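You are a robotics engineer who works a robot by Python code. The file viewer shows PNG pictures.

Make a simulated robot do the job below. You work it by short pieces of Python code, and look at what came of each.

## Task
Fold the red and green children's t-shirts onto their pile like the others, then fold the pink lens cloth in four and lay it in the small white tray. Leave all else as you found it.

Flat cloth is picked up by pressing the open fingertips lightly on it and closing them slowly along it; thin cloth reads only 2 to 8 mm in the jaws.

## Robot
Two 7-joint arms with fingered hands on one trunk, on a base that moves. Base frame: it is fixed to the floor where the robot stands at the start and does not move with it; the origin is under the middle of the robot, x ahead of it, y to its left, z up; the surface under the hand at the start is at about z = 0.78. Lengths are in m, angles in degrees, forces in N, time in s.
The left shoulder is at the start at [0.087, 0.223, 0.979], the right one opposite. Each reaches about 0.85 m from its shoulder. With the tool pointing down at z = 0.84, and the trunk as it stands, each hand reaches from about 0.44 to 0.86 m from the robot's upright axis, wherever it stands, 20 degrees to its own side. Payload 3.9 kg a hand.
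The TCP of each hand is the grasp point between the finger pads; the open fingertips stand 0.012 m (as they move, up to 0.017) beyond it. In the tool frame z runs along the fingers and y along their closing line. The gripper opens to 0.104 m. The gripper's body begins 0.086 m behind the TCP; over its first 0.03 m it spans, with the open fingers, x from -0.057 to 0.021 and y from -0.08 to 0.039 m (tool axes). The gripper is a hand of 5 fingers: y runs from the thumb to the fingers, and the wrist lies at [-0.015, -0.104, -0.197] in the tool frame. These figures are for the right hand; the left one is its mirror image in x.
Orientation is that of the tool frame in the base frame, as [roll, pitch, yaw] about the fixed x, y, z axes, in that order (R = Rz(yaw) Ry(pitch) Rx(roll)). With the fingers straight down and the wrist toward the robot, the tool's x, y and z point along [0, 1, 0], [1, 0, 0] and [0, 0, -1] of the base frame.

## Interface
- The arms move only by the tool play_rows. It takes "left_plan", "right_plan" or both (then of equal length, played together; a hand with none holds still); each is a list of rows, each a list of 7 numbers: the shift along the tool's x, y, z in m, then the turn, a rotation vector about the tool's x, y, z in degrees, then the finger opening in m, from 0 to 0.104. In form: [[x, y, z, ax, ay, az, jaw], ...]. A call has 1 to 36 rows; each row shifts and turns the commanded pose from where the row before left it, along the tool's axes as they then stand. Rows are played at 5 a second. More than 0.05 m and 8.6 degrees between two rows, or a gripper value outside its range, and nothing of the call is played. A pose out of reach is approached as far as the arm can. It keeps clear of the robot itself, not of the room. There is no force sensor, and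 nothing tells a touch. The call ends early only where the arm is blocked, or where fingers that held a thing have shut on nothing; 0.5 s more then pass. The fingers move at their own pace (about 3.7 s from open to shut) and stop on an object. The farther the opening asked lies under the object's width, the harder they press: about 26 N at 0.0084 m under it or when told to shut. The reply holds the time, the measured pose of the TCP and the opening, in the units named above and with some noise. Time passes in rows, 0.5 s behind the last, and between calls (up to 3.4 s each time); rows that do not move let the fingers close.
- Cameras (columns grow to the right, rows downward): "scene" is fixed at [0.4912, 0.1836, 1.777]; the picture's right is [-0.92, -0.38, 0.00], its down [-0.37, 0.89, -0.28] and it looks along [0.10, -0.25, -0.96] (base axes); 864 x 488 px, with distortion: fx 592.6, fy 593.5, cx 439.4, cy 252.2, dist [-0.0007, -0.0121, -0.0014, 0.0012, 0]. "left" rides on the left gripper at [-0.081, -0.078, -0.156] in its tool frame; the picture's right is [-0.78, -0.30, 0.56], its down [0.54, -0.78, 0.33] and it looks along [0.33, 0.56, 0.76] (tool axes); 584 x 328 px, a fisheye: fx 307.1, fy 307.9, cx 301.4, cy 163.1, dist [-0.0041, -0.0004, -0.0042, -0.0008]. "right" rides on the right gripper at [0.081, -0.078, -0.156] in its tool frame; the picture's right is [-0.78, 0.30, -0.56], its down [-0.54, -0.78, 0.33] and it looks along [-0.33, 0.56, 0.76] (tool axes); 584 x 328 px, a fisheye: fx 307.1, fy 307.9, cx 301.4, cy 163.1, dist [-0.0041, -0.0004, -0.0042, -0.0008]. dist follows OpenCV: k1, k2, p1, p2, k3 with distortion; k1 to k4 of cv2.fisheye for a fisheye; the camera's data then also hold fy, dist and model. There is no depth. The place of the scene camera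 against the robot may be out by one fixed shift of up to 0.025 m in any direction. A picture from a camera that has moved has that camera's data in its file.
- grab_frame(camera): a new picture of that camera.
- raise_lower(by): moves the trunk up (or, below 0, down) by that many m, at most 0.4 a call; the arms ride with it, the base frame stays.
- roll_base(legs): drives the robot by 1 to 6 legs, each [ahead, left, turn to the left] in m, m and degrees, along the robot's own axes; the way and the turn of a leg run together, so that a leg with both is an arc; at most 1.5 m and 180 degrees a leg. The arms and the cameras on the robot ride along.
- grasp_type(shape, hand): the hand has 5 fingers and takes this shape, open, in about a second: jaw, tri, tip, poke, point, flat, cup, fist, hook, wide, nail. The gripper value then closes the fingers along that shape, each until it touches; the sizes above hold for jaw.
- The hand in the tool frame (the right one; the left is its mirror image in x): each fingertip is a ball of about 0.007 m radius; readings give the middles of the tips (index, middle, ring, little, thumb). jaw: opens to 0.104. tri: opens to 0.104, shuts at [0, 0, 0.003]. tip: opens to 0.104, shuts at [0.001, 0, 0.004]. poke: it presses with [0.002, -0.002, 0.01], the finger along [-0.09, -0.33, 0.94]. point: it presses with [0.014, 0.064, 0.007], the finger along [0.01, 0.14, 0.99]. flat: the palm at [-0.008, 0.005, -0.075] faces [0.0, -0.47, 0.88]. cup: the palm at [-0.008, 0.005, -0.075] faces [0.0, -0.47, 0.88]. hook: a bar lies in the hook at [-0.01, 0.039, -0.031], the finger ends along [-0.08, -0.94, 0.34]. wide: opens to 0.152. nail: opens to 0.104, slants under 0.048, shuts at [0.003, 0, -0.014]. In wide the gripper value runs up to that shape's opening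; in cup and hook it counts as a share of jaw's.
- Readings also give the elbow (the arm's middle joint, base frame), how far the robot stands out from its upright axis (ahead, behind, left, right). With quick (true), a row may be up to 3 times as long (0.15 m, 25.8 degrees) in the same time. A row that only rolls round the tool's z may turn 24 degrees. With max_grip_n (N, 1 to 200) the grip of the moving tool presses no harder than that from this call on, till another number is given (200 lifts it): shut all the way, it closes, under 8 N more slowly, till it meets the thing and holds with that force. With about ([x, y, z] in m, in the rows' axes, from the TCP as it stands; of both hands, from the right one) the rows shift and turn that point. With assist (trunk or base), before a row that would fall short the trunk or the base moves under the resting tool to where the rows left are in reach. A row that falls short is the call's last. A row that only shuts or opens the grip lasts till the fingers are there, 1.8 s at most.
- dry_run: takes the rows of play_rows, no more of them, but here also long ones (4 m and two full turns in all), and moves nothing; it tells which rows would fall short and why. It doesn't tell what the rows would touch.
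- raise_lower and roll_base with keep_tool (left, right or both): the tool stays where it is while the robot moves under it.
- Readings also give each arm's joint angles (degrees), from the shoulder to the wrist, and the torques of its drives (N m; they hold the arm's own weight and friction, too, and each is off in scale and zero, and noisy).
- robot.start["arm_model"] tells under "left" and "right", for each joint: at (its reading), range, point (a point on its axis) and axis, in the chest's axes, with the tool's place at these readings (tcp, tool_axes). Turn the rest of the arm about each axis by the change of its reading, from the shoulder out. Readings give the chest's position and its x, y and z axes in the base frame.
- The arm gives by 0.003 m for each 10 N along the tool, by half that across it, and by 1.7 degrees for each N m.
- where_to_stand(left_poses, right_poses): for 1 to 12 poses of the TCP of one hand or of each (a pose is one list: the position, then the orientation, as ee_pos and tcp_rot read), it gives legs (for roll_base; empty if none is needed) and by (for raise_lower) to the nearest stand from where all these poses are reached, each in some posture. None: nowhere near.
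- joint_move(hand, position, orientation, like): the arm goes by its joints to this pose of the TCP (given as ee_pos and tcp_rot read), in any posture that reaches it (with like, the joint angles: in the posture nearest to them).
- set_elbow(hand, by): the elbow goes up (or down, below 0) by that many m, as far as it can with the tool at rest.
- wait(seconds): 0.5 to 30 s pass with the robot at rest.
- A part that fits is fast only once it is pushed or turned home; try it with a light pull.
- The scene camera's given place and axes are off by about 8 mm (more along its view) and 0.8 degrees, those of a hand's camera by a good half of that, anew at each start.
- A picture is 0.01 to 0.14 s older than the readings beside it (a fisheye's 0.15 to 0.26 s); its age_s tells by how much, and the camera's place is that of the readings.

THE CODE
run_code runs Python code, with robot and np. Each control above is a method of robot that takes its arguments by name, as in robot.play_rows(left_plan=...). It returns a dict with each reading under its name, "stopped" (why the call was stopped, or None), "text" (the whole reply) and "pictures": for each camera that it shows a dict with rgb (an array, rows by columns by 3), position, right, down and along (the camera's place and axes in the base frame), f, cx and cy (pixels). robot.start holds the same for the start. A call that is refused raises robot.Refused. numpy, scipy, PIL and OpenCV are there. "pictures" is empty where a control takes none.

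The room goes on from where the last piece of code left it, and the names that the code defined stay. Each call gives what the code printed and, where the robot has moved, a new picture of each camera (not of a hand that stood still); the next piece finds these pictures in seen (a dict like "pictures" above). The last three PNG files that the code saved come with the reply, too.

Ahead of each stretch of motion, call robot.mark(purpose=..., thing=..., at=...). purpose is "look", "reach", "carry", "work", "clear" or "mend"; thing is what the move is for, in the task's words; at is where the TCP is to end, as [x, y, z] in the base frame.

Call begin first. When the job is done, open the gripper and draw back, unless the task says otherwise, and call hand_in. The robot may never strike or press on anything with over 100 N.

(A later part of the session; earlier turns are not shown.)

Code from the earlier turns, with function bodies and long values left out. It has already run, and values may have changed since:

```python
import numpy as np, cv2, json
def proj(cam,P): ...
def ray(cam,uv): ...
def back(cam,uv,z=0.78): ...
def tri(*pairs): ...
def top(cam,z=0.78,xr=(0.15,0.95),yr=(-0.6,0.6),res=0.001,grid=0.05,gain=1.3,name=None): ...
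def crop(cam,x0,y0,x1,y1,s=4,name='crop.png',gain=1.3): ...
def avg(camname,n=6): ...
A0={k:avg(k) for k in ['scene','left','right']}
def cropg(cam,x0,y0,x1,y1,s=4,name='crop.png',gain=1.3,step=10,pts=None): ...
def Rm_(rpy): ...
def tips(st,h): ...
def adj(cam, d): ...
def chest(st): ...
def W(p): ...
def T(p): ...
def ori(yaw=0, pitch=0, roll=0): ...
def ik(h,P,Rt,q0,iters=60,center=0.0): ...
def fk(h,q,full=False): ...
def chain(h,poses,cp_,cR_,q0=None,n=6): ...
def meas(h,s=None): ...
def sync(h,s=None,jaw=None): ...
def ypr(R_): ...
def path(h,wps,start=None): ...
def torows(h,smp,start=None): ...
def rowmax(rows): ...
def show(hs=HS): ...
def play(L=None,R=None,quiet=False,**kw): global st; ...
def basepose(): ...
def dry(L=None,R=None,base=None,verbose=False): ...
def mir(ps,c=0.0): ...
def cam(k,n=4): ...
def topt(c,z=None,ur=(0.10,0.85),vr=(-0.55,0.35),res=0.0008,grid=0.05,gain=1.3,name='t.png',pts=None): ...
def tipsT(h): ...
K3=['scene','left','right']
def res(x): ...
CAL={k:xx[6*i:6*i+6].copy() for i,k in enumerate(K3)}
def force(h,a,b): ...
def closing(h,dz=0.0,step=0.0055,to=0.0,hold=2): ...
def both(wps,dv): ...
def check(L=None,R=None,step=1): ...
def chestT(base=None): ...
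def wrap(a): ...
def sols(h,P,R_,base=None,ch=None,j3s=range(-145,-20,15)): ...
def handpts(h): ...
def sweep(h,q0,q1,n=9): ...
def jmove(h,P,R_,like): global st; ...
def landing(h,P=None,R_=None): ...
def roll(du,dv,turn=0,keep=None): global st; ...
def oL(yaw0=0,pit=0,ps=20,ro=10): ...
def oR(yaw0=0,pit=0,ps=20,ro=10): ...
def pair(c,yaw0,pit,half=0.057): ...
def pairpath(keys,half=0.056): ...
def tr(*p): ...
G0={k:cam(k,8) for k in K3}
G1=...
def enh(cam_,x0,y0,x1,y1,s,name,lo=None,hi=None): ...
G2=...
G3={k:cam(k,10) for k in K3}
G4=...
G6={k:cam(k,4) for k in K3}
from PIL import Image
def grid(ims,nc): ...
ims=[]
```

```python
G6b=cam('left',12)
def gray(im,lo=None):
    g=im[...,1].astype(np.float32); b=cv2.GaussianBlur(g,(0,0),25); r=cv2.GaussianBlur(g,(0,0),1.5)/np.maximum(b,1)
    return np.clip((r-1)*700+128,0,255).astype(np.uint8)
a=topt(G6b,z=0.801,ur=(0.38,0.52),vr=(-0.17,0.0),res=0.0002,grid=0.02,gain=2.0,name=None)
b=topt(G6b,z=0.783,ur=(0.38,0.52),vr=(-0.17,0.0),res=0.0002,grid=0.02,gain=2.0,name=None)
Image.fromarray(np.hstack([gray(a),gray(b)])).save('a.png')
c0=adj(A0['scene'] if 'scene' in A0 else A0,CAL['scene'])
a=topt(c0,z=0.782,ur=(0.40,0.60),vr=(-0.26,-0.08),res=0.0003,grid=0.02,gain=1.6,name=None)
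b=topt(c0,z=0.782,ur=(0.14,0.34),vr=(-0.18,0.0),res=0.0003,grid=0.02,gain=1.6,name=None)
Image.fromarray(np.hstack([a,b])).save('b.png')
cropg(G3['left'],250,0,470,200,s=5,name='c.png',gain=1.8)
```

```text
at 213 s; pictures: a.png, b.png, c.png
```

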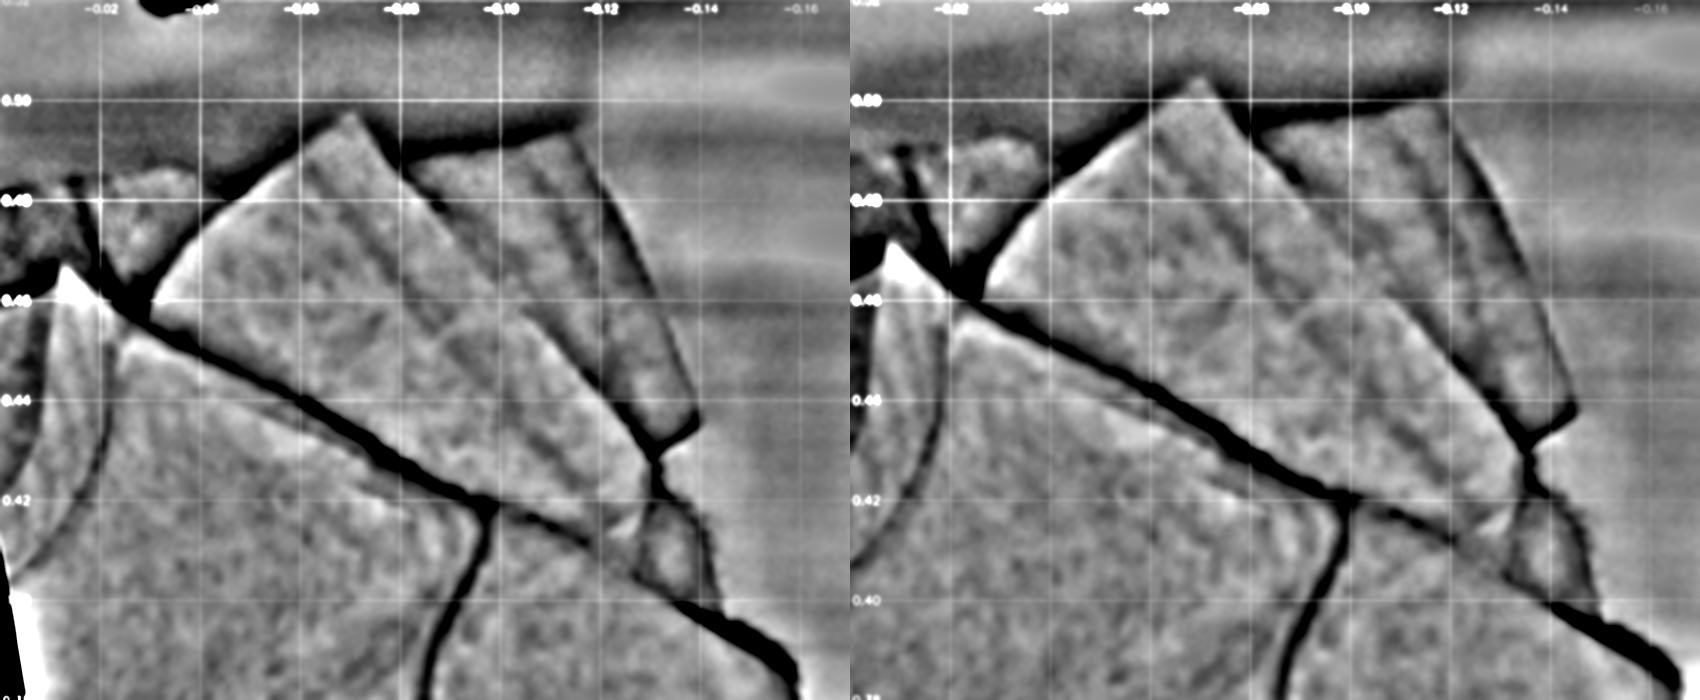

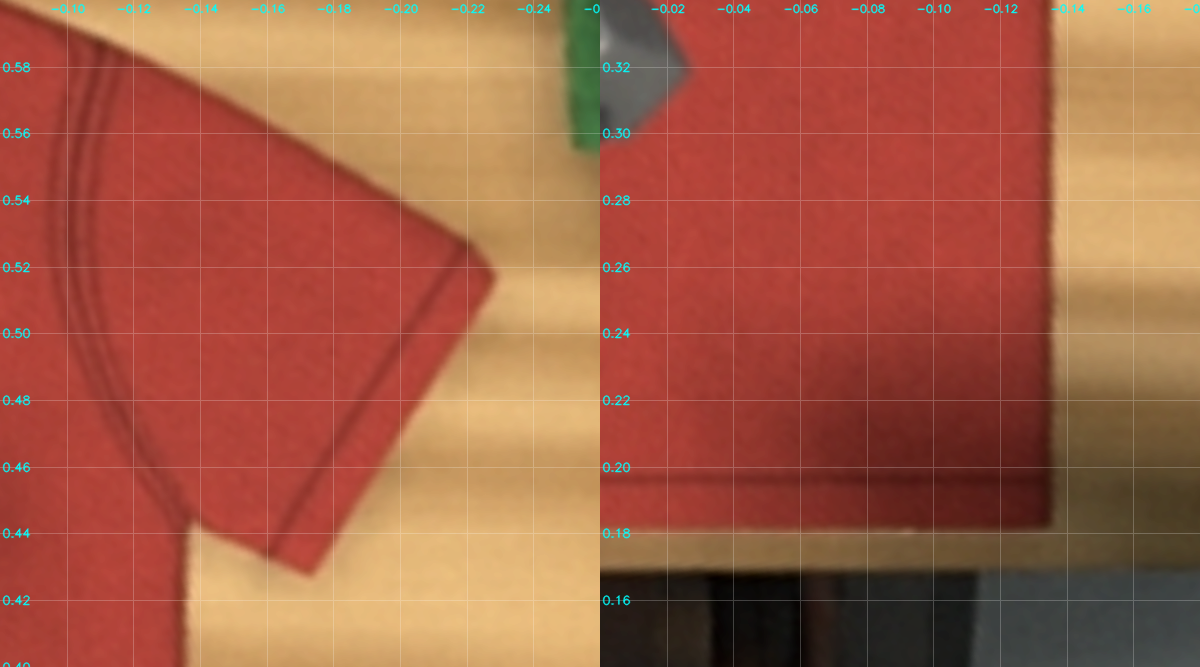

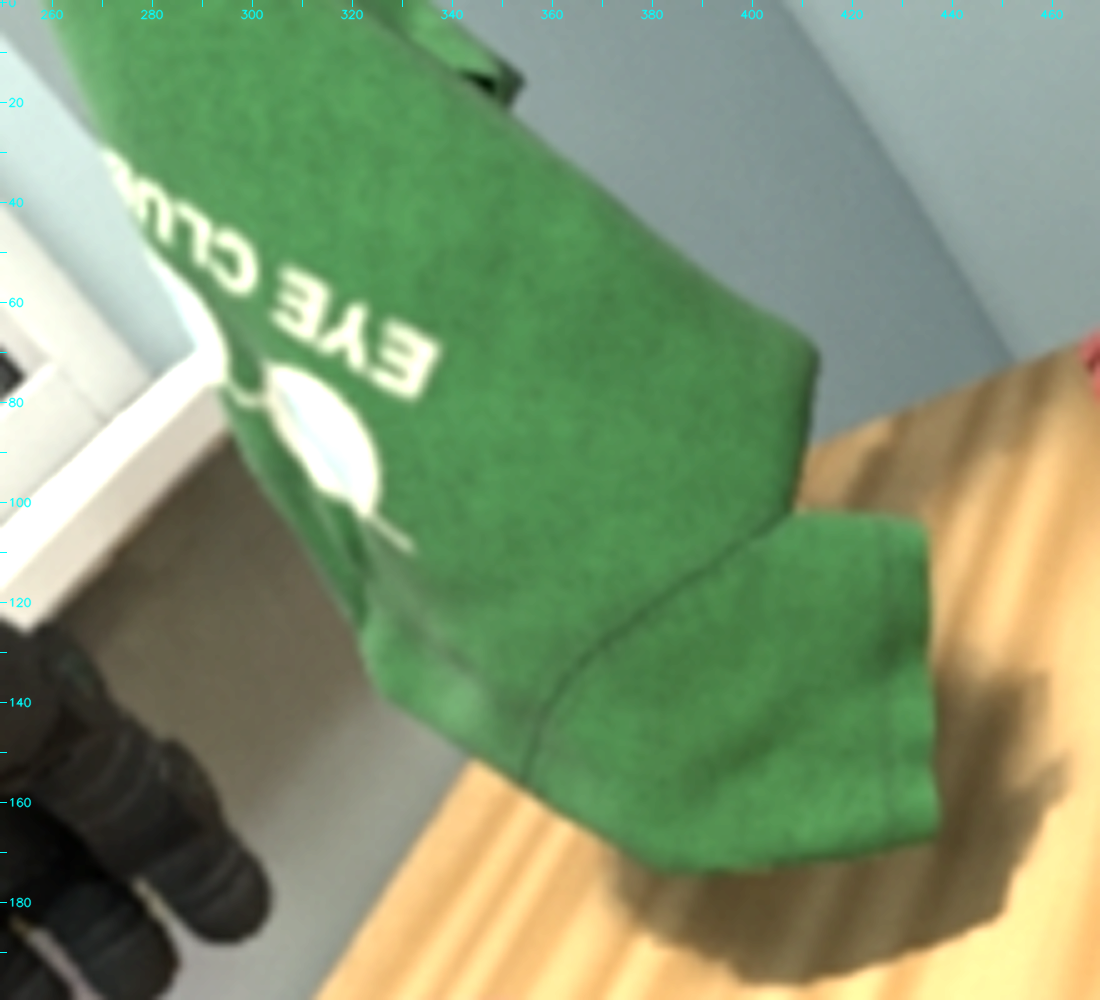

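```python
for yaw,pit,ro in [(-10,-35,0),(-25,-35,0),(-25,-45,0),(-40,-45,0),(-52,-45,0),(-25,-55,0)]:
    print(yaw,pit,ro,end=' ')
    dry([([0.53,-0.075,0.84],ori(yaw,pit,ro)),([0.48,-0.07,0.815],ori(yaw,pit,ro))])
```

```text
-10 -35 0 None | every row is in reach
-25 -35 0 None | every row is in reach
-25 -45 0 None | every row is in reach
-40 -45 0 None | every row is in reach
-52 -45 0 None | every row is in reach
-25 -55 0 None | every row is in reach
at 213 s; pictures: scene
```

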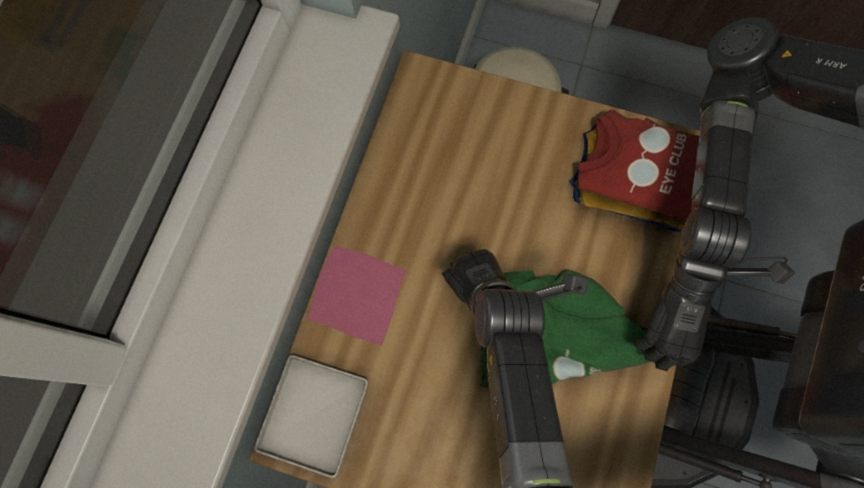

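```python
robot.mark(purpose='reach',thing='green t-shirt hem corner',at=W([0.479,-0.071,0.81]).tolist())
L=path('left',[(7,[0.520,-0.082,0.832],ori(-20,-42),0.034)])
if check(L): play(L)
G7={k:cam(k,8) for k in ('scene','left')}
print(tipsT('left').round(4))
cropg(G7['left'],270,130,480,328,s=5,name='a.png',gain=2.2)
```

```text
dry: every row is in reach
left pos [ 0.5203 -0.0819  0.8316] ypr [-20.1 -42.1  -0.2] err mm [ 0.3  0.1 -0.4] open 0.0349 q [  86   10 -112   55  101  -73   29] elbow [0.38 0.12 1.16]
t 215.2 stopped None chest [0.0057, -0.1105, 1.1989]
[[ 0.5319 -0.0928  0.8121]
 [ 0.538  -0.0771  0.8126]
 [ 0.546  -0.0625  0.8156]
 [ 0.5605 -0.0517  0.8231]
 [ 0.5012 -0.0749  0.8461]]
at 215 s; pictures: scene, left, a.png
```

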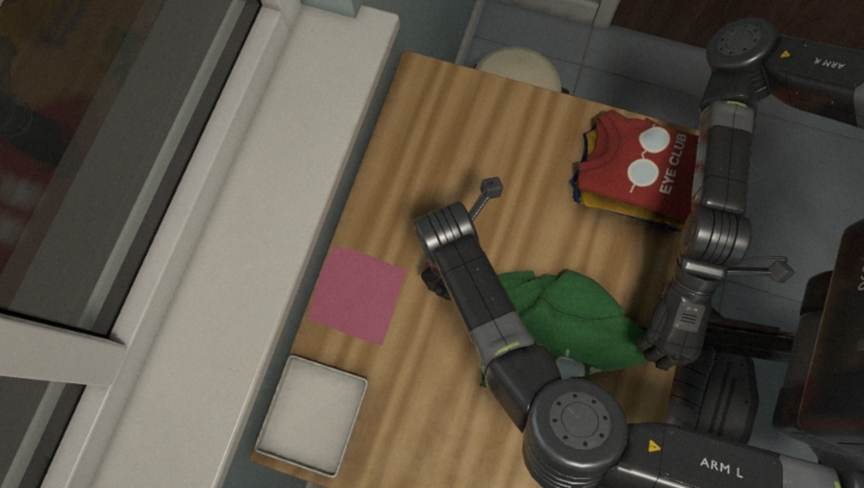

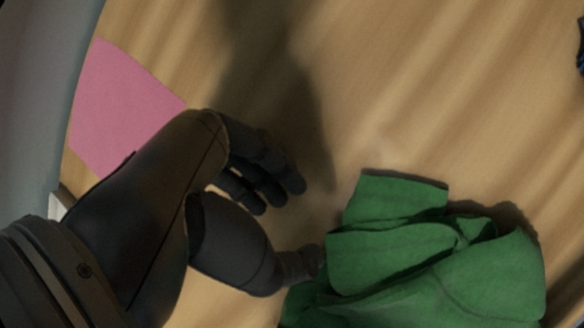

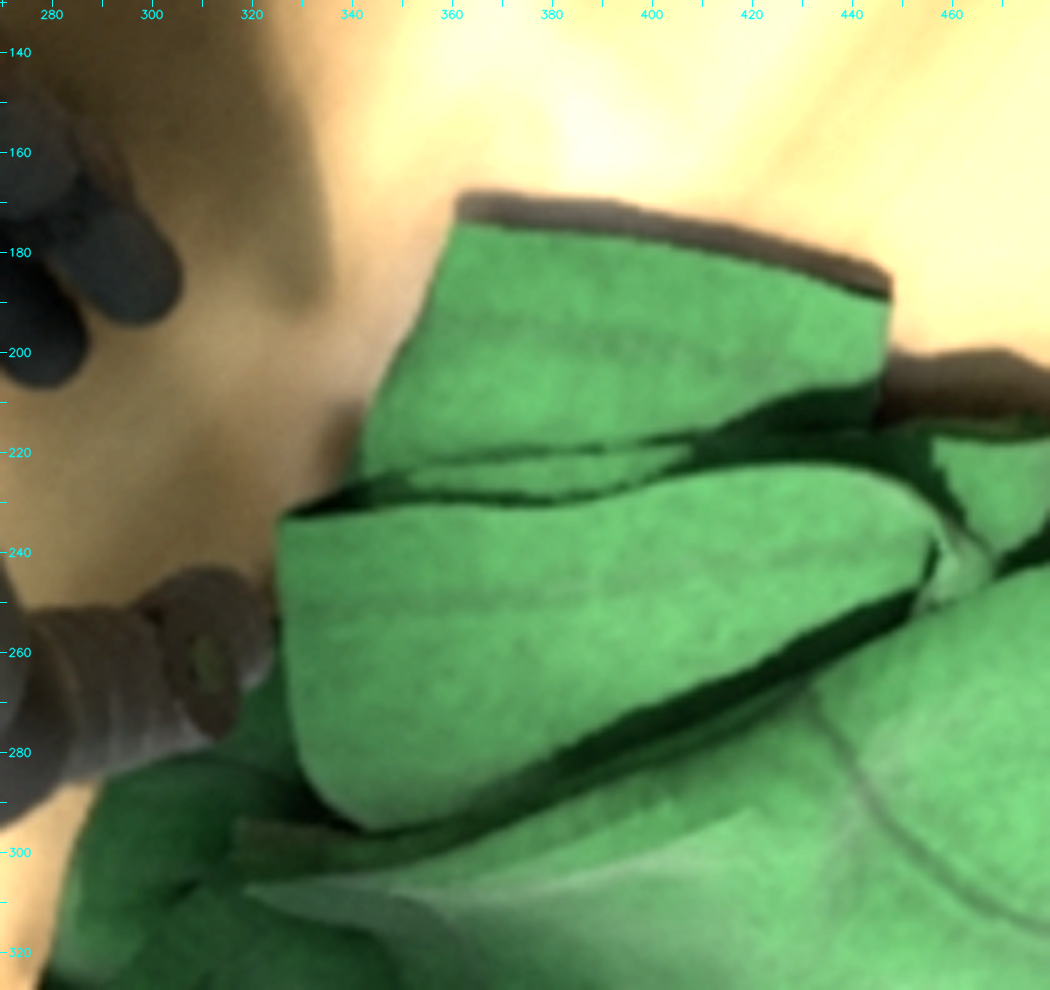

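```python
tr((G6['left'],(354,220)),(G7['left'],(325,233)),(G4['left'],(411,99)))
tr((G6['left'],(354,220)),(G7['left'],(325,233)))
tr((G6['left'],(365.5,166)),(G7['left'],(360.5,174)))
tr((G6['left'],(439,140.5)),(G7['left'],(447.5,189.5)))
def match(c1,p1,c2,poly):
    poly=np.array(poly,float); pts=np.concatenate([np.linspace(a,b,20) for a,b in zip(poly[:-1],poly[1:])])
    best=None
    for p in pts:
        q,e=tri((c1,p1),(c2,p)); s=np.abs(np.array(e)).sum()
        if best is None or s<best[0]: best=(s,T(q),p)
    print(p1,np.round(best[1],4),best[2].round(1),round(best[0],2)); return best[1]
sl=[(360.5,174),(357,186),(353,195),(346,206),(342.5,215),(341,226)]
for p in [(366.5,180),(367,195),(367,208)]: match(G6['left'],p,G7['left'],sl)
se=[(325,233),(325.5,250),(327,268),(330,283),(336,291),(343,295)]
for p in [(360,234),(366,248),(374,262),(384,274)]: match(G6['left'],p,G7['left'],se)
he=[(325,233),(350,230.5),(380,231.5),(400,227),(420,222.5),(440,223)]
for p in [(370,209),(390,195),(410,180),(430,165)]: match(G6['left'],p,G7['left'],he)
```

```text
[ 0.495  -0.0707  0.8052] [[-0.2, -0.9], [-0.4, 0.6], [0.2, 0.2]]
[ 0.495  -0.0702  0.8039] [[0.3, -0.3], [-0.5, 0.1]]
[ 0.4982 -0.1171  0.7894] [[0.1, -0.1], [-0.2, 0.1]]
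[ 0.4374 -0.1446  0.7851] [[0.0, -0.0], [-0.1, 0.0]]
(366.5, 180) [ 0.4943 -0.1046  0.7926] [354.3 192.2] 0.0
(367, 195) [ 0.4926 -0.0924  0.7903] [346.7 204.8] 0.3
(367, 208) [ 0.4888 -0.0813  0.7959] [341.6 221.9] 0.0
(360, 234) [ 0.4861 -0.0601  0.8093] [325.7 252.8] 0.0
(366, 248) [ 0.4759 -0.0514  0.8196] [328.6 275.9] 0.0
(374, 262) [ 0.4698 -0.0417  0.8116] [329.7 281.4] 1.3
(384, 274) [ 0.4663 -0.0301  0.7883] [328.4 275.1] 0.0
(370, 209) [ 0.4836 -0.0807  0.8029] [346.1 230.9] 0.3
(390, 195) [ 0.4685 -0.0934  0.8053] [373.7 231.3] 0.0
(410, 180) [ 0.4546 -0.1068  0.8036] [401.1 226.8] 0.7
(430, 165) [ 0.4406 -0.1199  0.8022] [427.4 222.7] 0.3
at 215 s; pictures: none, as the robot has not moved
```

```python
def byindex(h,pi,R_,j):
    s=1 if h=='right' else -1
    return np.array(pi,float)-R_@np.array([s*0.0056,j/2+0.0075,0.004])
Ra=ori(-9,-23,5)
keys=[(5,[0.509,-0.074,0.800],Ra,0.040),(2,[0.505,-0.073,0.7945],Ra,0.036),(2,[0.498,-0.072,0.7945],Ra,0.028),(3,[0.493,-0.071,0.798],Ra,0.014),(3,[0.490,-0.0705,0.802],Ra,0.0),(2,[0.490,-0.0705,0.802],Ra,0.0)]
wp=[(n,byindex('left',p,R_,j),R_,j) for n,p,R_,j in keys]
for w in wp: print(w[1].round(4), (w[1]+w[2]@np.array([0,-w[3]/2-0.0075,0.003])).round(4))
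L=path('left',wp)
if check(L):
    play(L,max_grip_n=16)
    print(tipsT('left').round(4))
    G8={k:cam(k,6) for k in ('left',)}
    cropg(G8['left'],250,110,460,310,s=5,name='a.png',gain=2.2)
```

```text
[ 0.4862 -0.066   0.8149] [ 0.4599 -0.0626  0.8228]
[ 0.484  -0.0652  0.8086] [ 0.4596 -0.062   0.8158]
[ 0.4807 -0.0647  0.807 ] [ 0.4599 -0.0619  0.8126]
[ 0.4821 -0.0645  0.8078] [ 0.4677 -0.0624  0.8107]
[ 0.4855 -0.0647  0.8091] [ 0.4775 -0.0635  0.8092]
[ 0.4855 -0.0647  0.8091] [ 0.4775 -0.0635  0.8092]
dry: every row is in reach
left pos [ 0.4867 -0.0639  0.8085] ypr [ -9.  -23.    5.1] err mm [ 1.2  0.9 -0.6] open 0.0062 q [  92   19 -123   89   74  -57   74] elbow [0.37 0.17 1.19]
t 219.6 stopped None chest [0.0051, -0.1102, 1.2001]
[[ 0.4936 -0.0708  0.7998]
 [ 0.4934 -0.0546  0.806 ]
 [ 0.4955 -0.0384  0.8093]
 [ 0.5041 -0.0251  0.8204]
 [ 0.4863 -0.0651  0.81  ]]
at 220 s; pictures: scene, left, a.png
```

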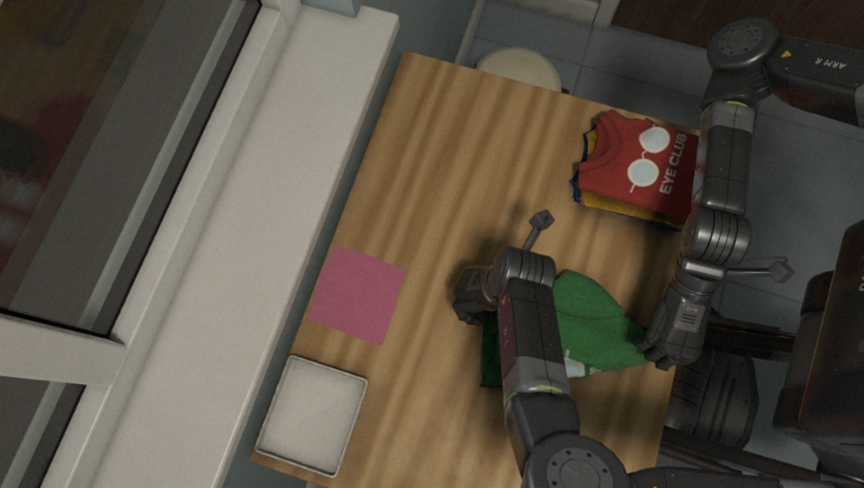

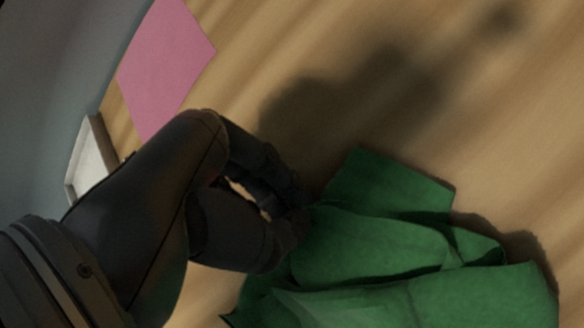

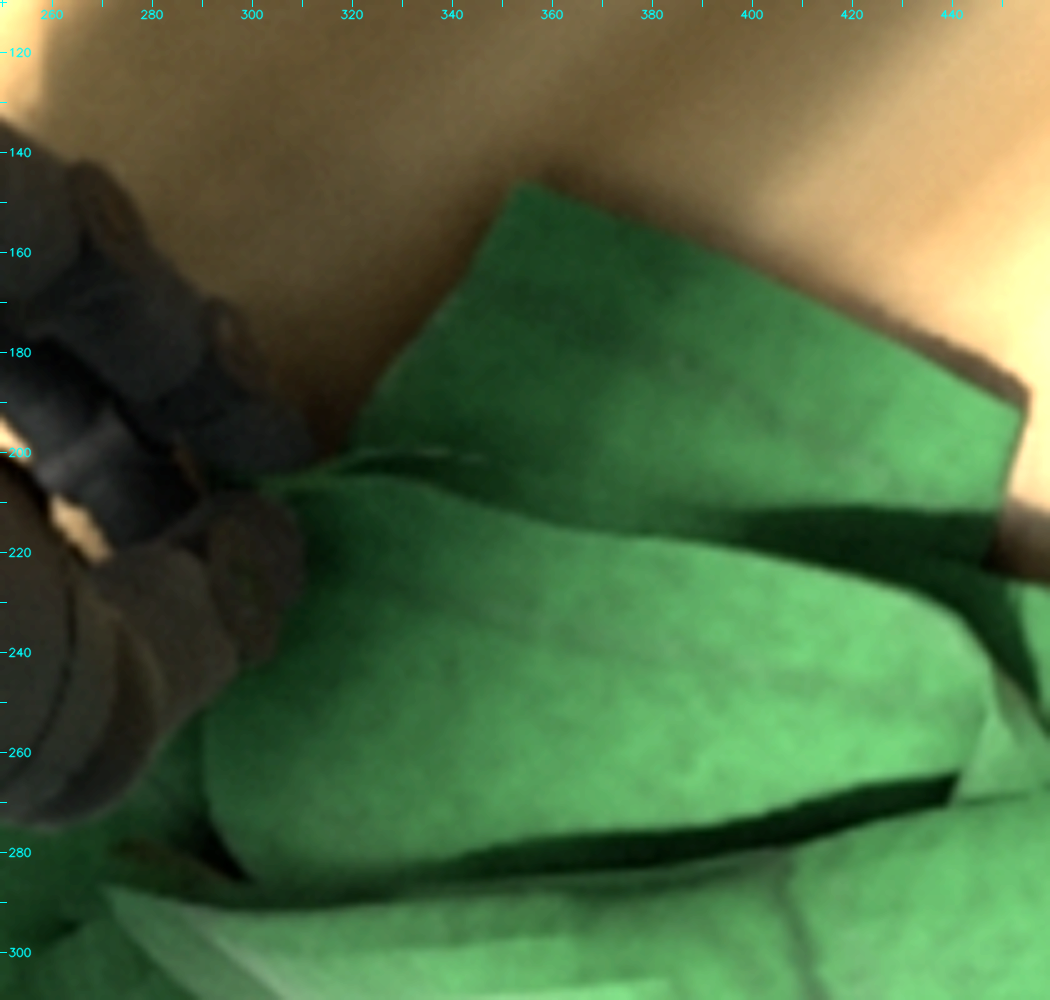

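```python
am=robot.start['arm_model']
print([ (j['range']) for j in am['left']['joints']] if 'joints' in am['left'] else am['left'].keys())
for uL,zL,yl,pl in [(0.40,1.08,-35,10),(0.40,1.08,-50,20),(0.38,1.05,-35,0),(0.42,1.10,-30,25)]:
    print(uL,zL,yl,pl,end=' ')
    dry(L=[([0.49,-0.04,0.90],ori(-18,-10)),([0.46,0.05,1.0],ori(-28,pl/2)),([uL,0.14,zL],ori(yl,pl))])
for uR,zR,yr,pr in [(0.38,0.94,95,5),(0.38,0.94,115,5),(0.38,0.94,125,15)]:
    print(uR,zR,yr,pr,end=' ')
    dry(R=[([0.25,-0.11,0.89],ori(95,5)),([uR,-0.135,zR],ori(yr,pr))])
```

```text
dict_keys(['at', 'range', 'point', 'axis', 'slides', 'tcp', 'tool_axes', 'A', 'P', 'K'])
0.4 1.08 -35 10 None | every row is in reach
0.4 1.08 -50 20 None | every row is in reach
0.38 1.05 -35 0 None | every row is in reach
0.42 1.1 -30 25 None | every row is in reach
0.38 0.94 95 5 None | every row is in reach
0.38 0.94 115 5 None | every row is in reach
0.38 0.94 125 15 None | every row is in reach
at 220 s; pictures: scene
```

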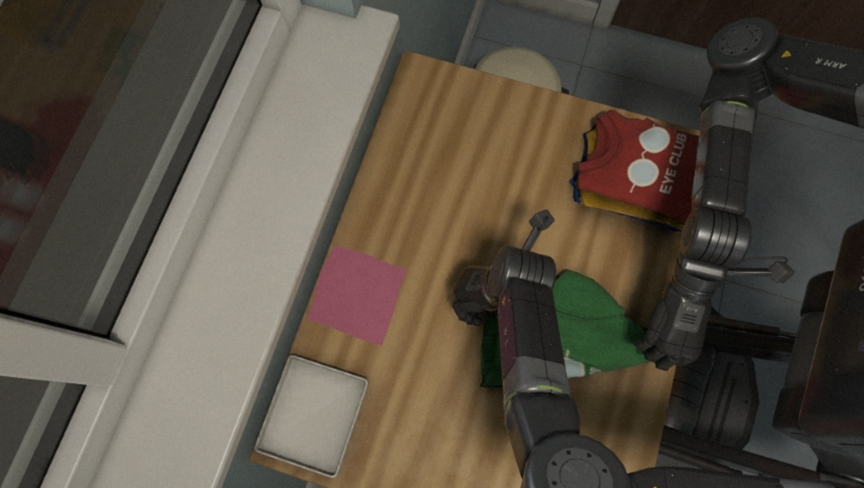

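```python
robot.mark(purpose='work',thing='green t-shirt: lift and spread it',at=W([0.40,0.135,1.10]).tolist())
L=path('left',[(4,[0.50,-0.035,0.865],ori(-14,-14,3),0.0),(6,[0.47,0.07,0.96],ori(-24,0),0.0),(7,[0.40,0.135,1.10],ori(-35,12),0.0)])
R=path('right',[(4,[0.215,-0.085,0.865],ori(95,5),0.0),(6,[0.27,-0.135,0.91],ori(105,5),0.0),(7,[0.385,-0.14,0.97],ori(118,8),0.0)])
print(np.round([np.linalg.norm(a[0]-b[0]) for a,b in zip(L,R)],3))
if check(L,R): play(L,R,max_grip_n=16)
```

```text
[0.28  0.283 0.287 0.289 0.286 0.284 0.283 0.285 0.288 0.291 0.286 0.283
 0.282 0.285 0.292 0.299 0.305]
dry: every row is in reach
left pos [0.4008 0.1368 1.0987] ypr [-35.1  12.    0. ] err mm [ 0.8  1.8 -1.3] open 0.0 q [ 129   94 -110  136   89  -57   16] elbow [0.08 0.44 1.19]
right pos [ 0.385  -0.1397  0.9697] ypr [118.    8.    0.2] err mm [-0.   0.3 -0.3] open 0.0031 q [ 72  28 -72  95 112 -76 -61] elbow [ 0.29 -0.49  1.11]
t 224.4 stopped None chest [0.0041, -0.1085, 1.2008]
at 225 s; pictures: scene, right, left
```

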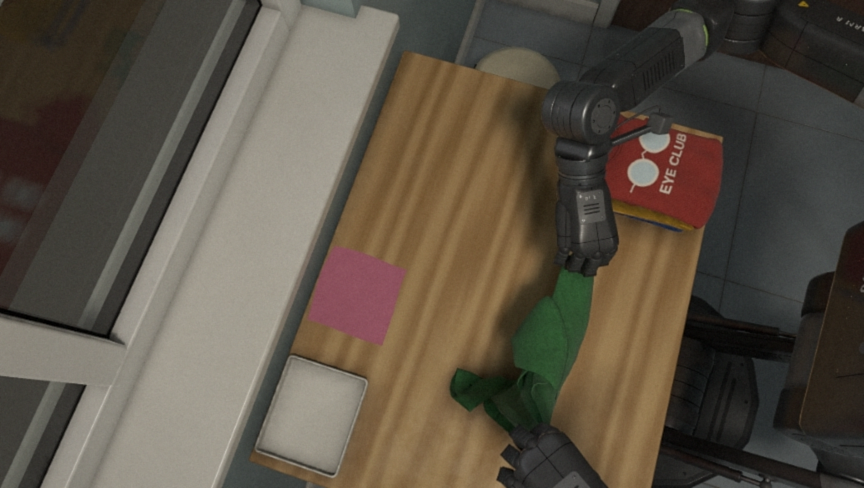

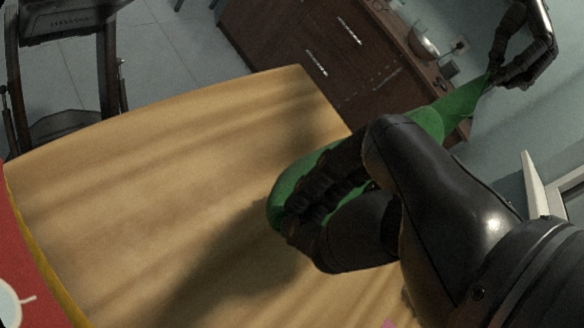

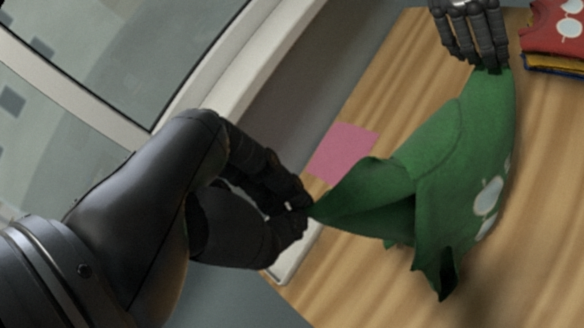

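```python
G9={k:cam(k,6) for k in K3}
cropg(G9['left'],270,30,550,320,s=4,name='a.png',gain=2.0)
cropg(G9['scene'],430,240,630,460,s=5,name='b.png',gain=2.0)
cropg(G9['right'],240,20,560,260,s=4,name='c.png',gain=2.0)
```

```text
at 232 s; pictures: a.png, b.png, c.png
```

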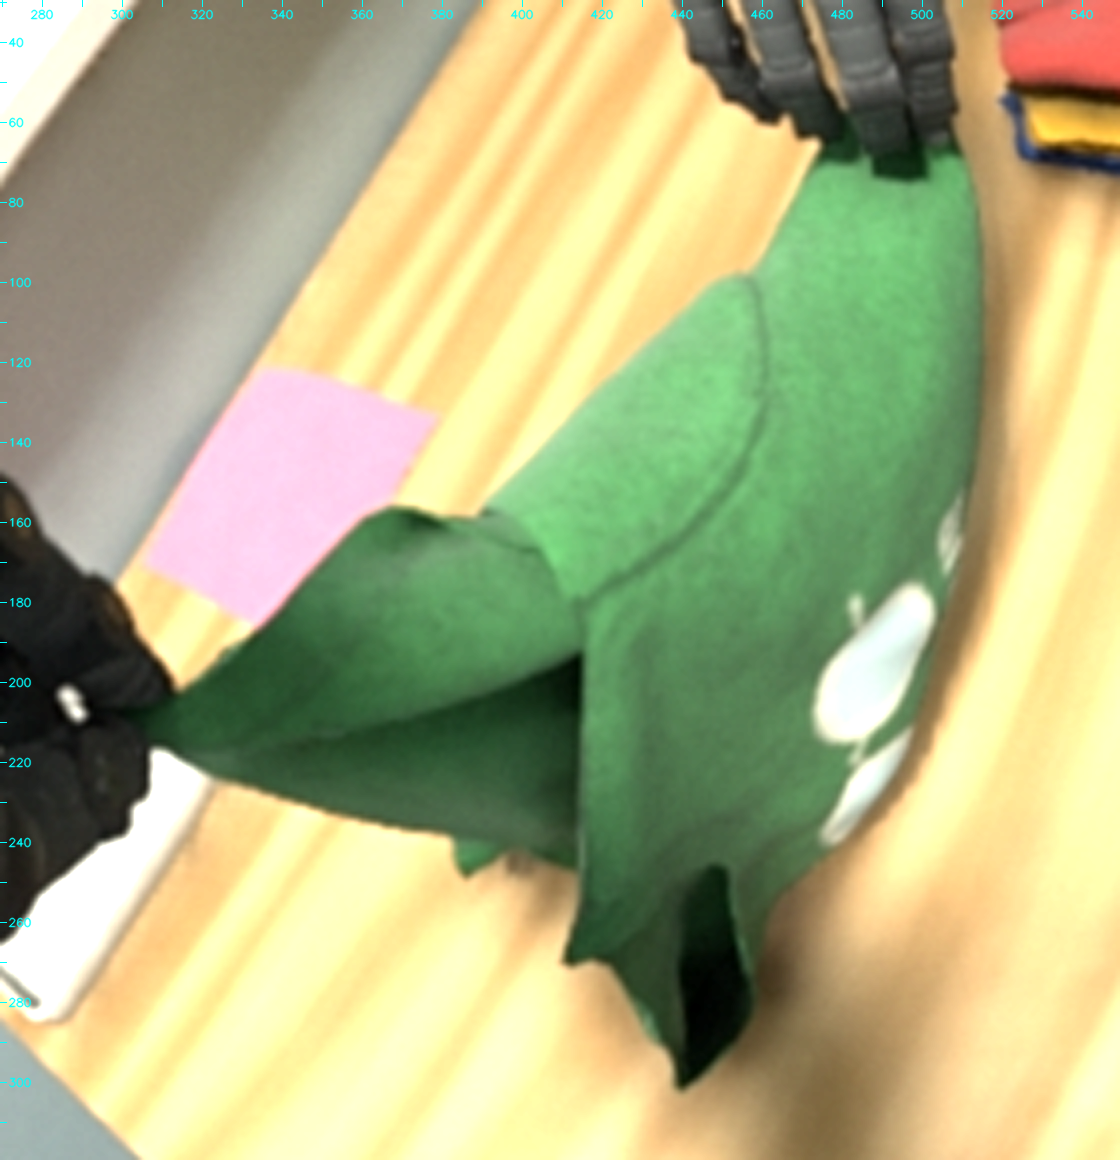

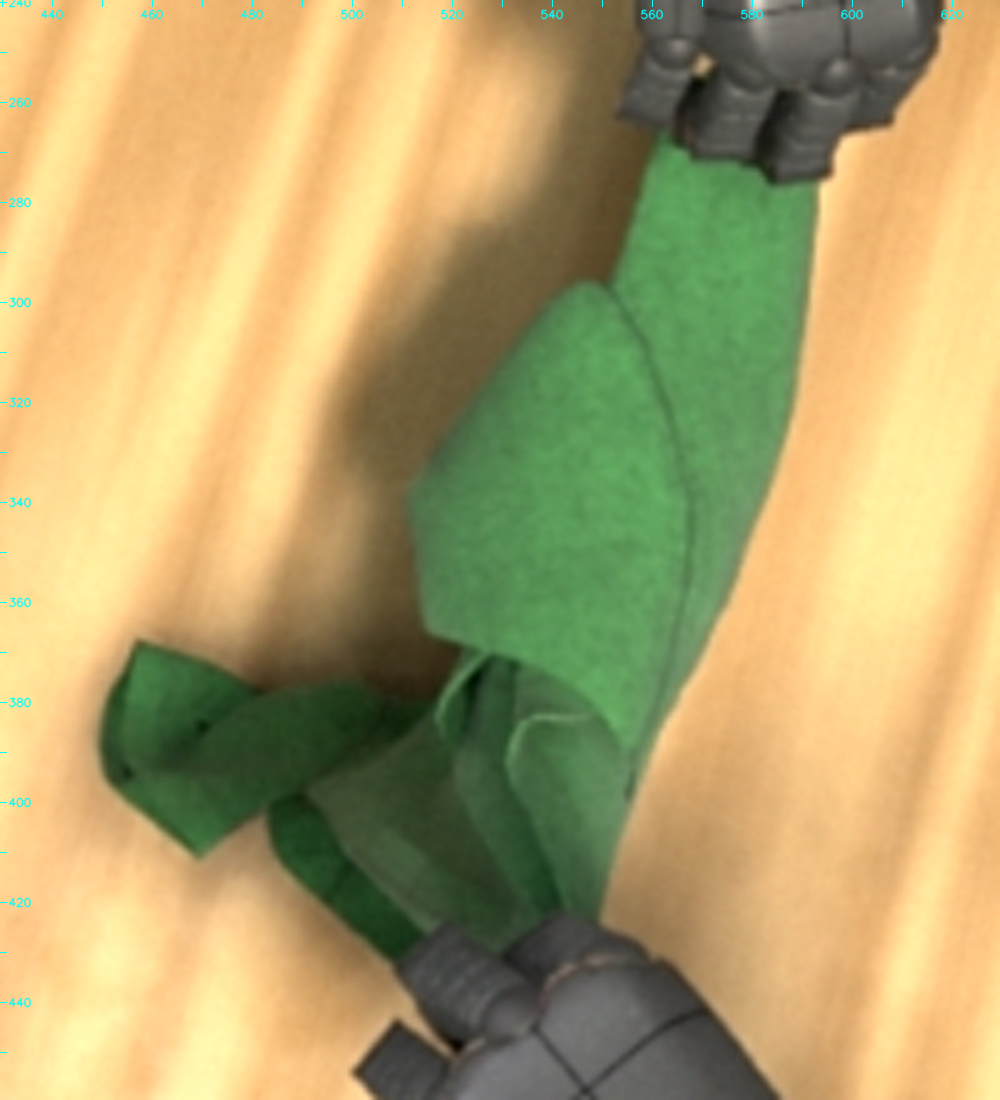

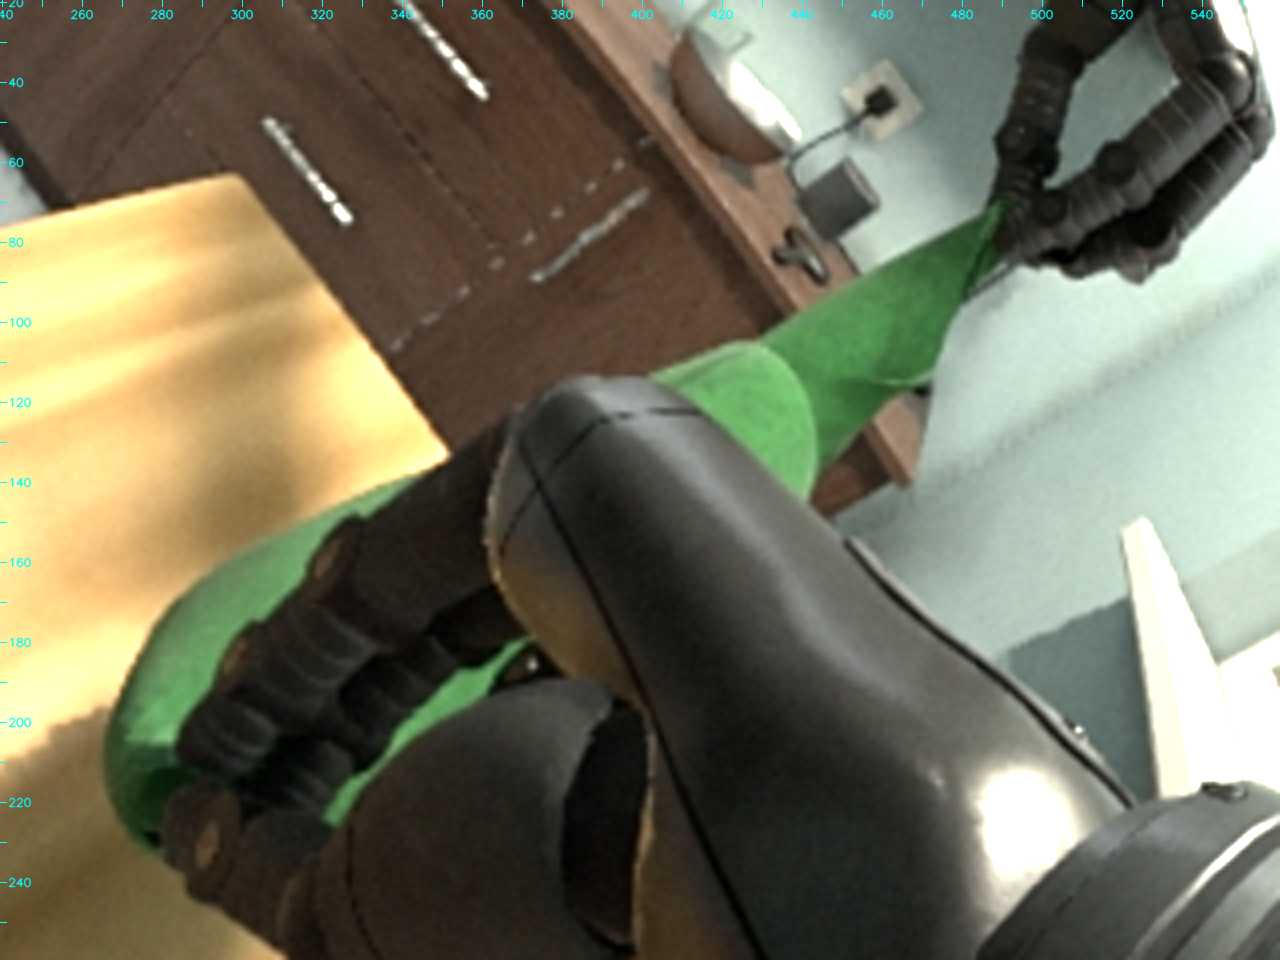

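```python
robot.mark(purpose='work',thing='green t-shirt: hang it by the hem corner to untangle',at=W([0.45,-0.03,1.335]).tolist())
L=path('left',[(4,[0.405,0.11,1.105],ori(-37,15),0.0),(7,[0.435,0.04,1.22],ori(-45,35),0.0),(7,[0.45,-0.03,1.335],ori(-50,50),0.0)])
R=path('right',[(4,[0.385,-0.135,0.962],ori(114,8),0.03),(4,[0.39,-0.19,1.0],ori(100,18),0.045),(10,[0.42,-0.31,1.03],ori(72,45),0.045)])
if check(L,R): play(L,R,max_grip_n=16)
```

```text
dry: every row is in reach
left pos [ 0.4496 -0.0303  1.3342] ypr [-50.4  50.2   0. ] err mm [-0.4 -0.3 -0.8] open 0.0 q [ 139   69 -105  125   84  -21   36] elbow [0.17 0.4  1.3 ]
right pos [ 0.4203 -0.3098  1.0292] ypr [72.  45.1 -0. ] err mm [ 0.3  0.2 -0.8] open 0.0424 q [ 38  65 -42 106 147 -47 -79] elbow [ 0.09 -0.64  1.09]
t 236.8 stopped None chest [0.0038, -0.1103, 1.201]
at 237 s; pictures: scene, right, left
```

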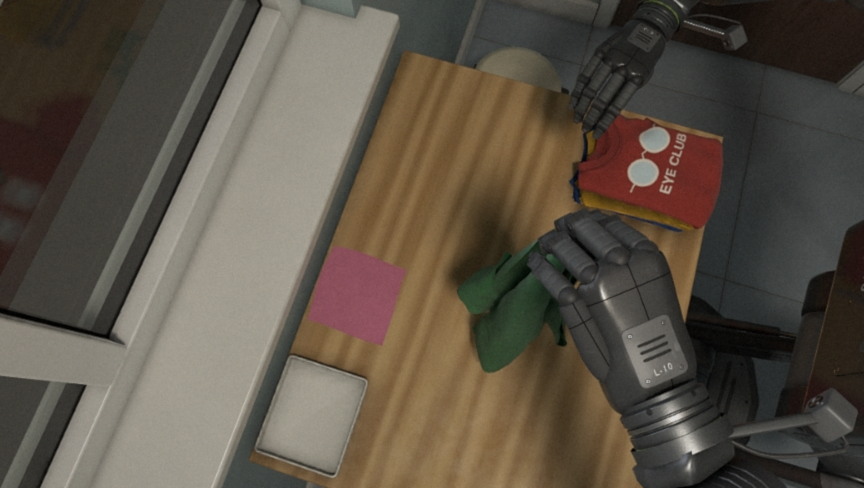

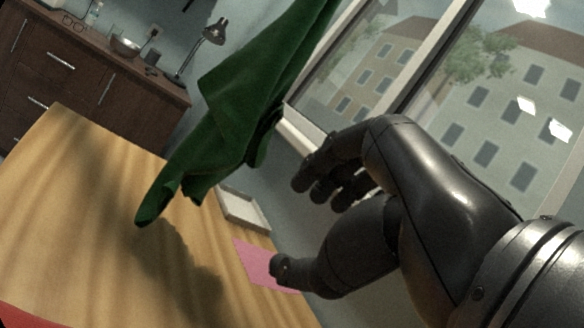

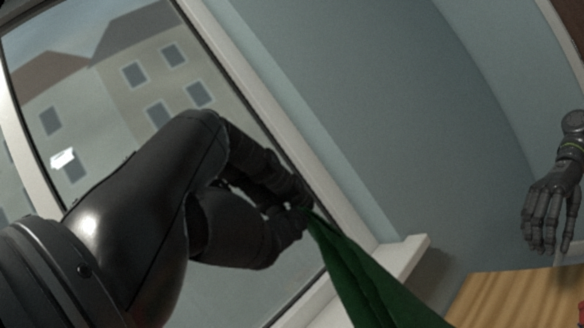

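```python
G10={k:cam(k,3) for k in ('right','scene')}
def gam(im,g=0.55): return (255*(np.clip(im,0,255)/255.)**g).astype(np.uint8)
Image.fromarray(gam(cropg(G10['right'],120,0,350,240,s=5,name=None,gain=1.5))).save('a.png')
Image.fromarray(gam(cropg(G10['scene'],445,225,590,385,s=6,name=None,gain=1.5),0.7)).save('b.png')
print(T(G10['right']['position']))
```

```text
[ 0.28958507 -0.44468054  1.0869141 ]
at 240 s; pictures: a.png, b.png
```

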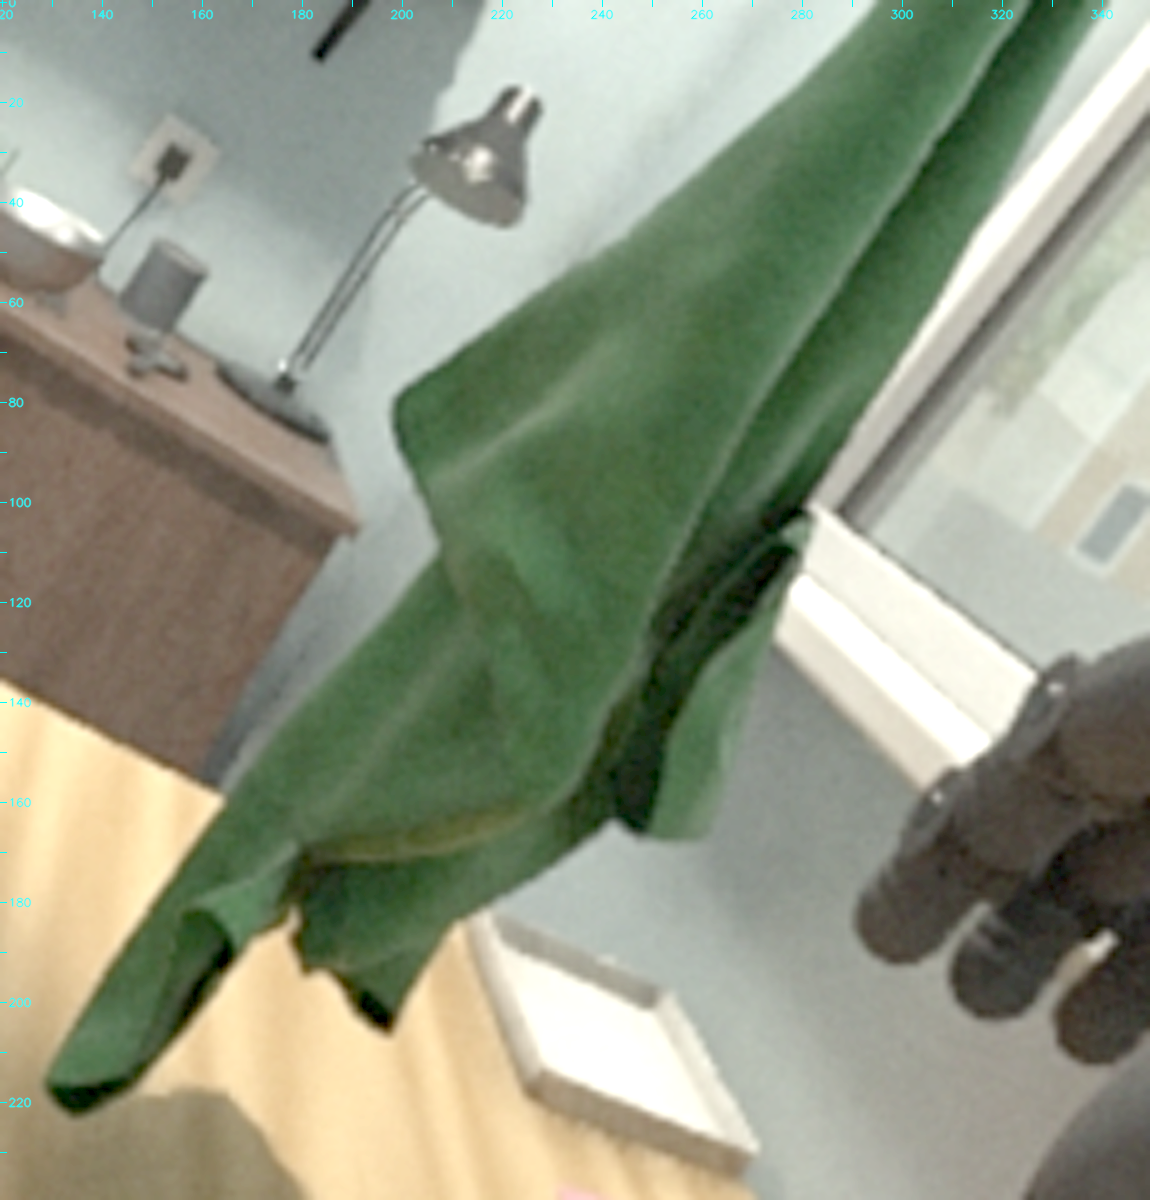

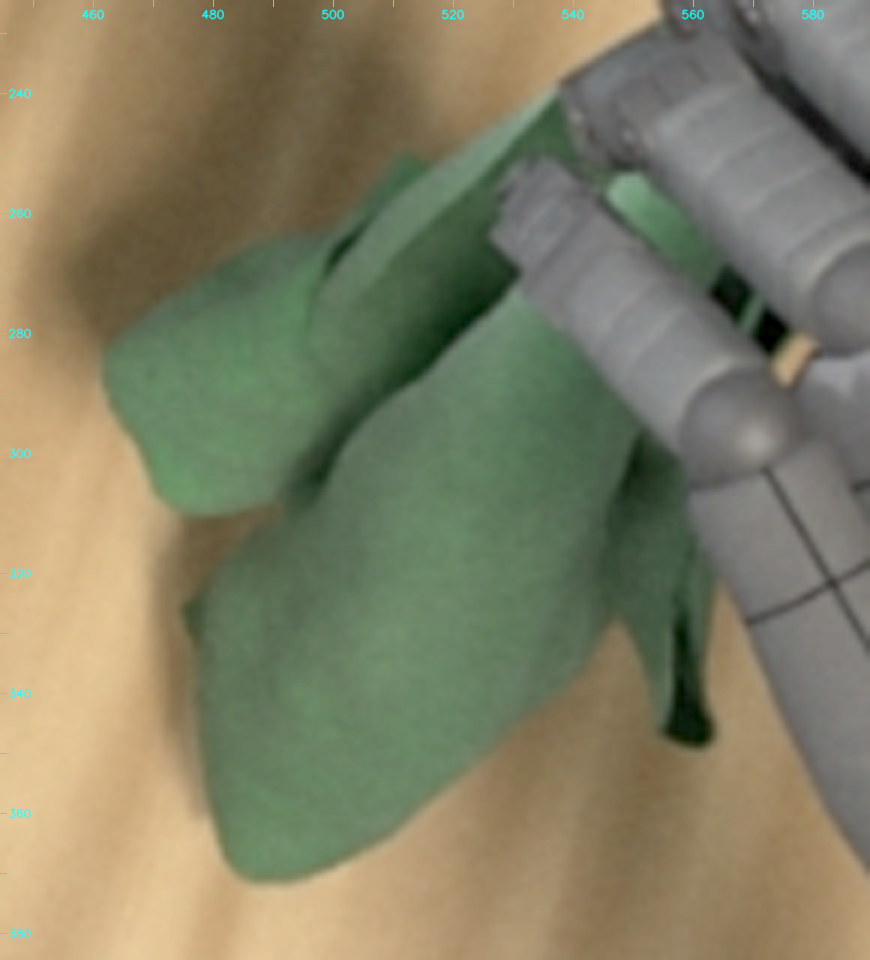

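```python
show()
rp={'A':(198,81),'B':(131,220),'C':(197,205),'D':(260,166),'E':(281,103),'F':(205,98),'G':(248,166),'H':(181,190)}
sp={'a':(488,371),'b':(560,348),'c':(462,286),'d':(474,309),'e':(513,251),'f':(475,326),'g':(497,275)}
hand=meas('left')[0]
for k,p in rp.items():
    for m,q in sp.items():
        X,e=tri((G10['right'],p),(G10['scene'],q)); s=np.abs(np.array(e)).sum()
        if s<12: print(k,m,T(X).round(3),round(s,1),'dist',round(np.linalg.norm(T(X)-hand),3))
```

```text
left pos [ 0.4496 -0.0303  1.3342] ypr [-50.4  50.2   0. ] err mm [-0.4 -0.3 -0.8] open 0.0 q [ 139   69 -105  125   84  -21   36] elbow [0.17 0.4  1.3 ]
right pos [ 0.4203 -0.3098  1.0292] ypr [72.  45.1 -0. ] err mm [ 0.3  0.2 -0.8] open 0.0424 q [ 38  65 -42 106 147 -47 -79] elbow [ 0.09 -0.64  1.09]
t 236.8 stopped None chest [0.0038, -0.1103, 1.201]
A b [0.395 0.015 1.032] 5.7 dist 0.31
C f [ 0.503 -0.008  0.855] 6.3 dist 0.482
D c [ 0.54  -0.037  0.978] 1.8 dist 0.367
D e [ 0.492 -0.105  0.996] 10.5 dist 0.348
E d [0.519 0.005 1.077] 9.6 dist 0.269
E e [ 0.487 -0.074  1.08 ] 7.3 dist 0.261
E g [ 0.5   -0.041  1.078] 0.0 dist 0.261
G e [ 0.485 -0.103  0.988] 3.7 dist 0.355
G g [ 0.501 -0.068  0.978] 4.3 dist 0.362
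H a [0.474 0.048 0.844] 11.5 dist 0.497
at 240 s; pictures: none, as the robot has not moved
```

```python
robot.mark(purpose='work',thing='green t-shirt: lay it out with the second hem corner on top',at=W([0.565,0.205,0.802]).tolist())
L=path('left',[(7,[0.37,-0.13,1.325],ori(-55,45),0.0),(3,[0.365,-0.135,1.28],ori(-55,40),0.0),(8,[0.445,-0.005,1.08],ori(-45,20),0.0),(7,[0.53,0.14,0.885],ori(-34,6),0.0),(5,[0.565,0.205,0.802],ori(-30,3),0.0)])
R=path('right',[(7,[0.40,-0.37,1.03],ori(66,35),0.045),(11,[0.36,-0.31,1.01],ori(55,20),0.045),(12,[0.31,-0.16,0.93],ori(45,5),0.045)])
if check(L,R): play(L,R,max_grip_n=16)
```

```text
dry: every row is in reach
left pos [0.5674 0.2053 0.8012] ypr [-30.3   3.3   0.3] err mm [ 2.4  0.3 -0.8] open 0.0 q [  82   61 -117   83   96  -14   -8] elbow [0.25 0.37 1.17]
right pos [ 0.3102 -0.1597  0.9302] ypr [45.   4.8  0.1] err mm [0.2 0.3 0.2] open 0.0424 q [ 47  38 -68 141  36 -77  39] elbow [ 0.19 -0.54  1.02]
t 247.2 stopped None chest [0.0039, -0.1089, 1.2037]
at 247 s; pictures: scene, right, left
```

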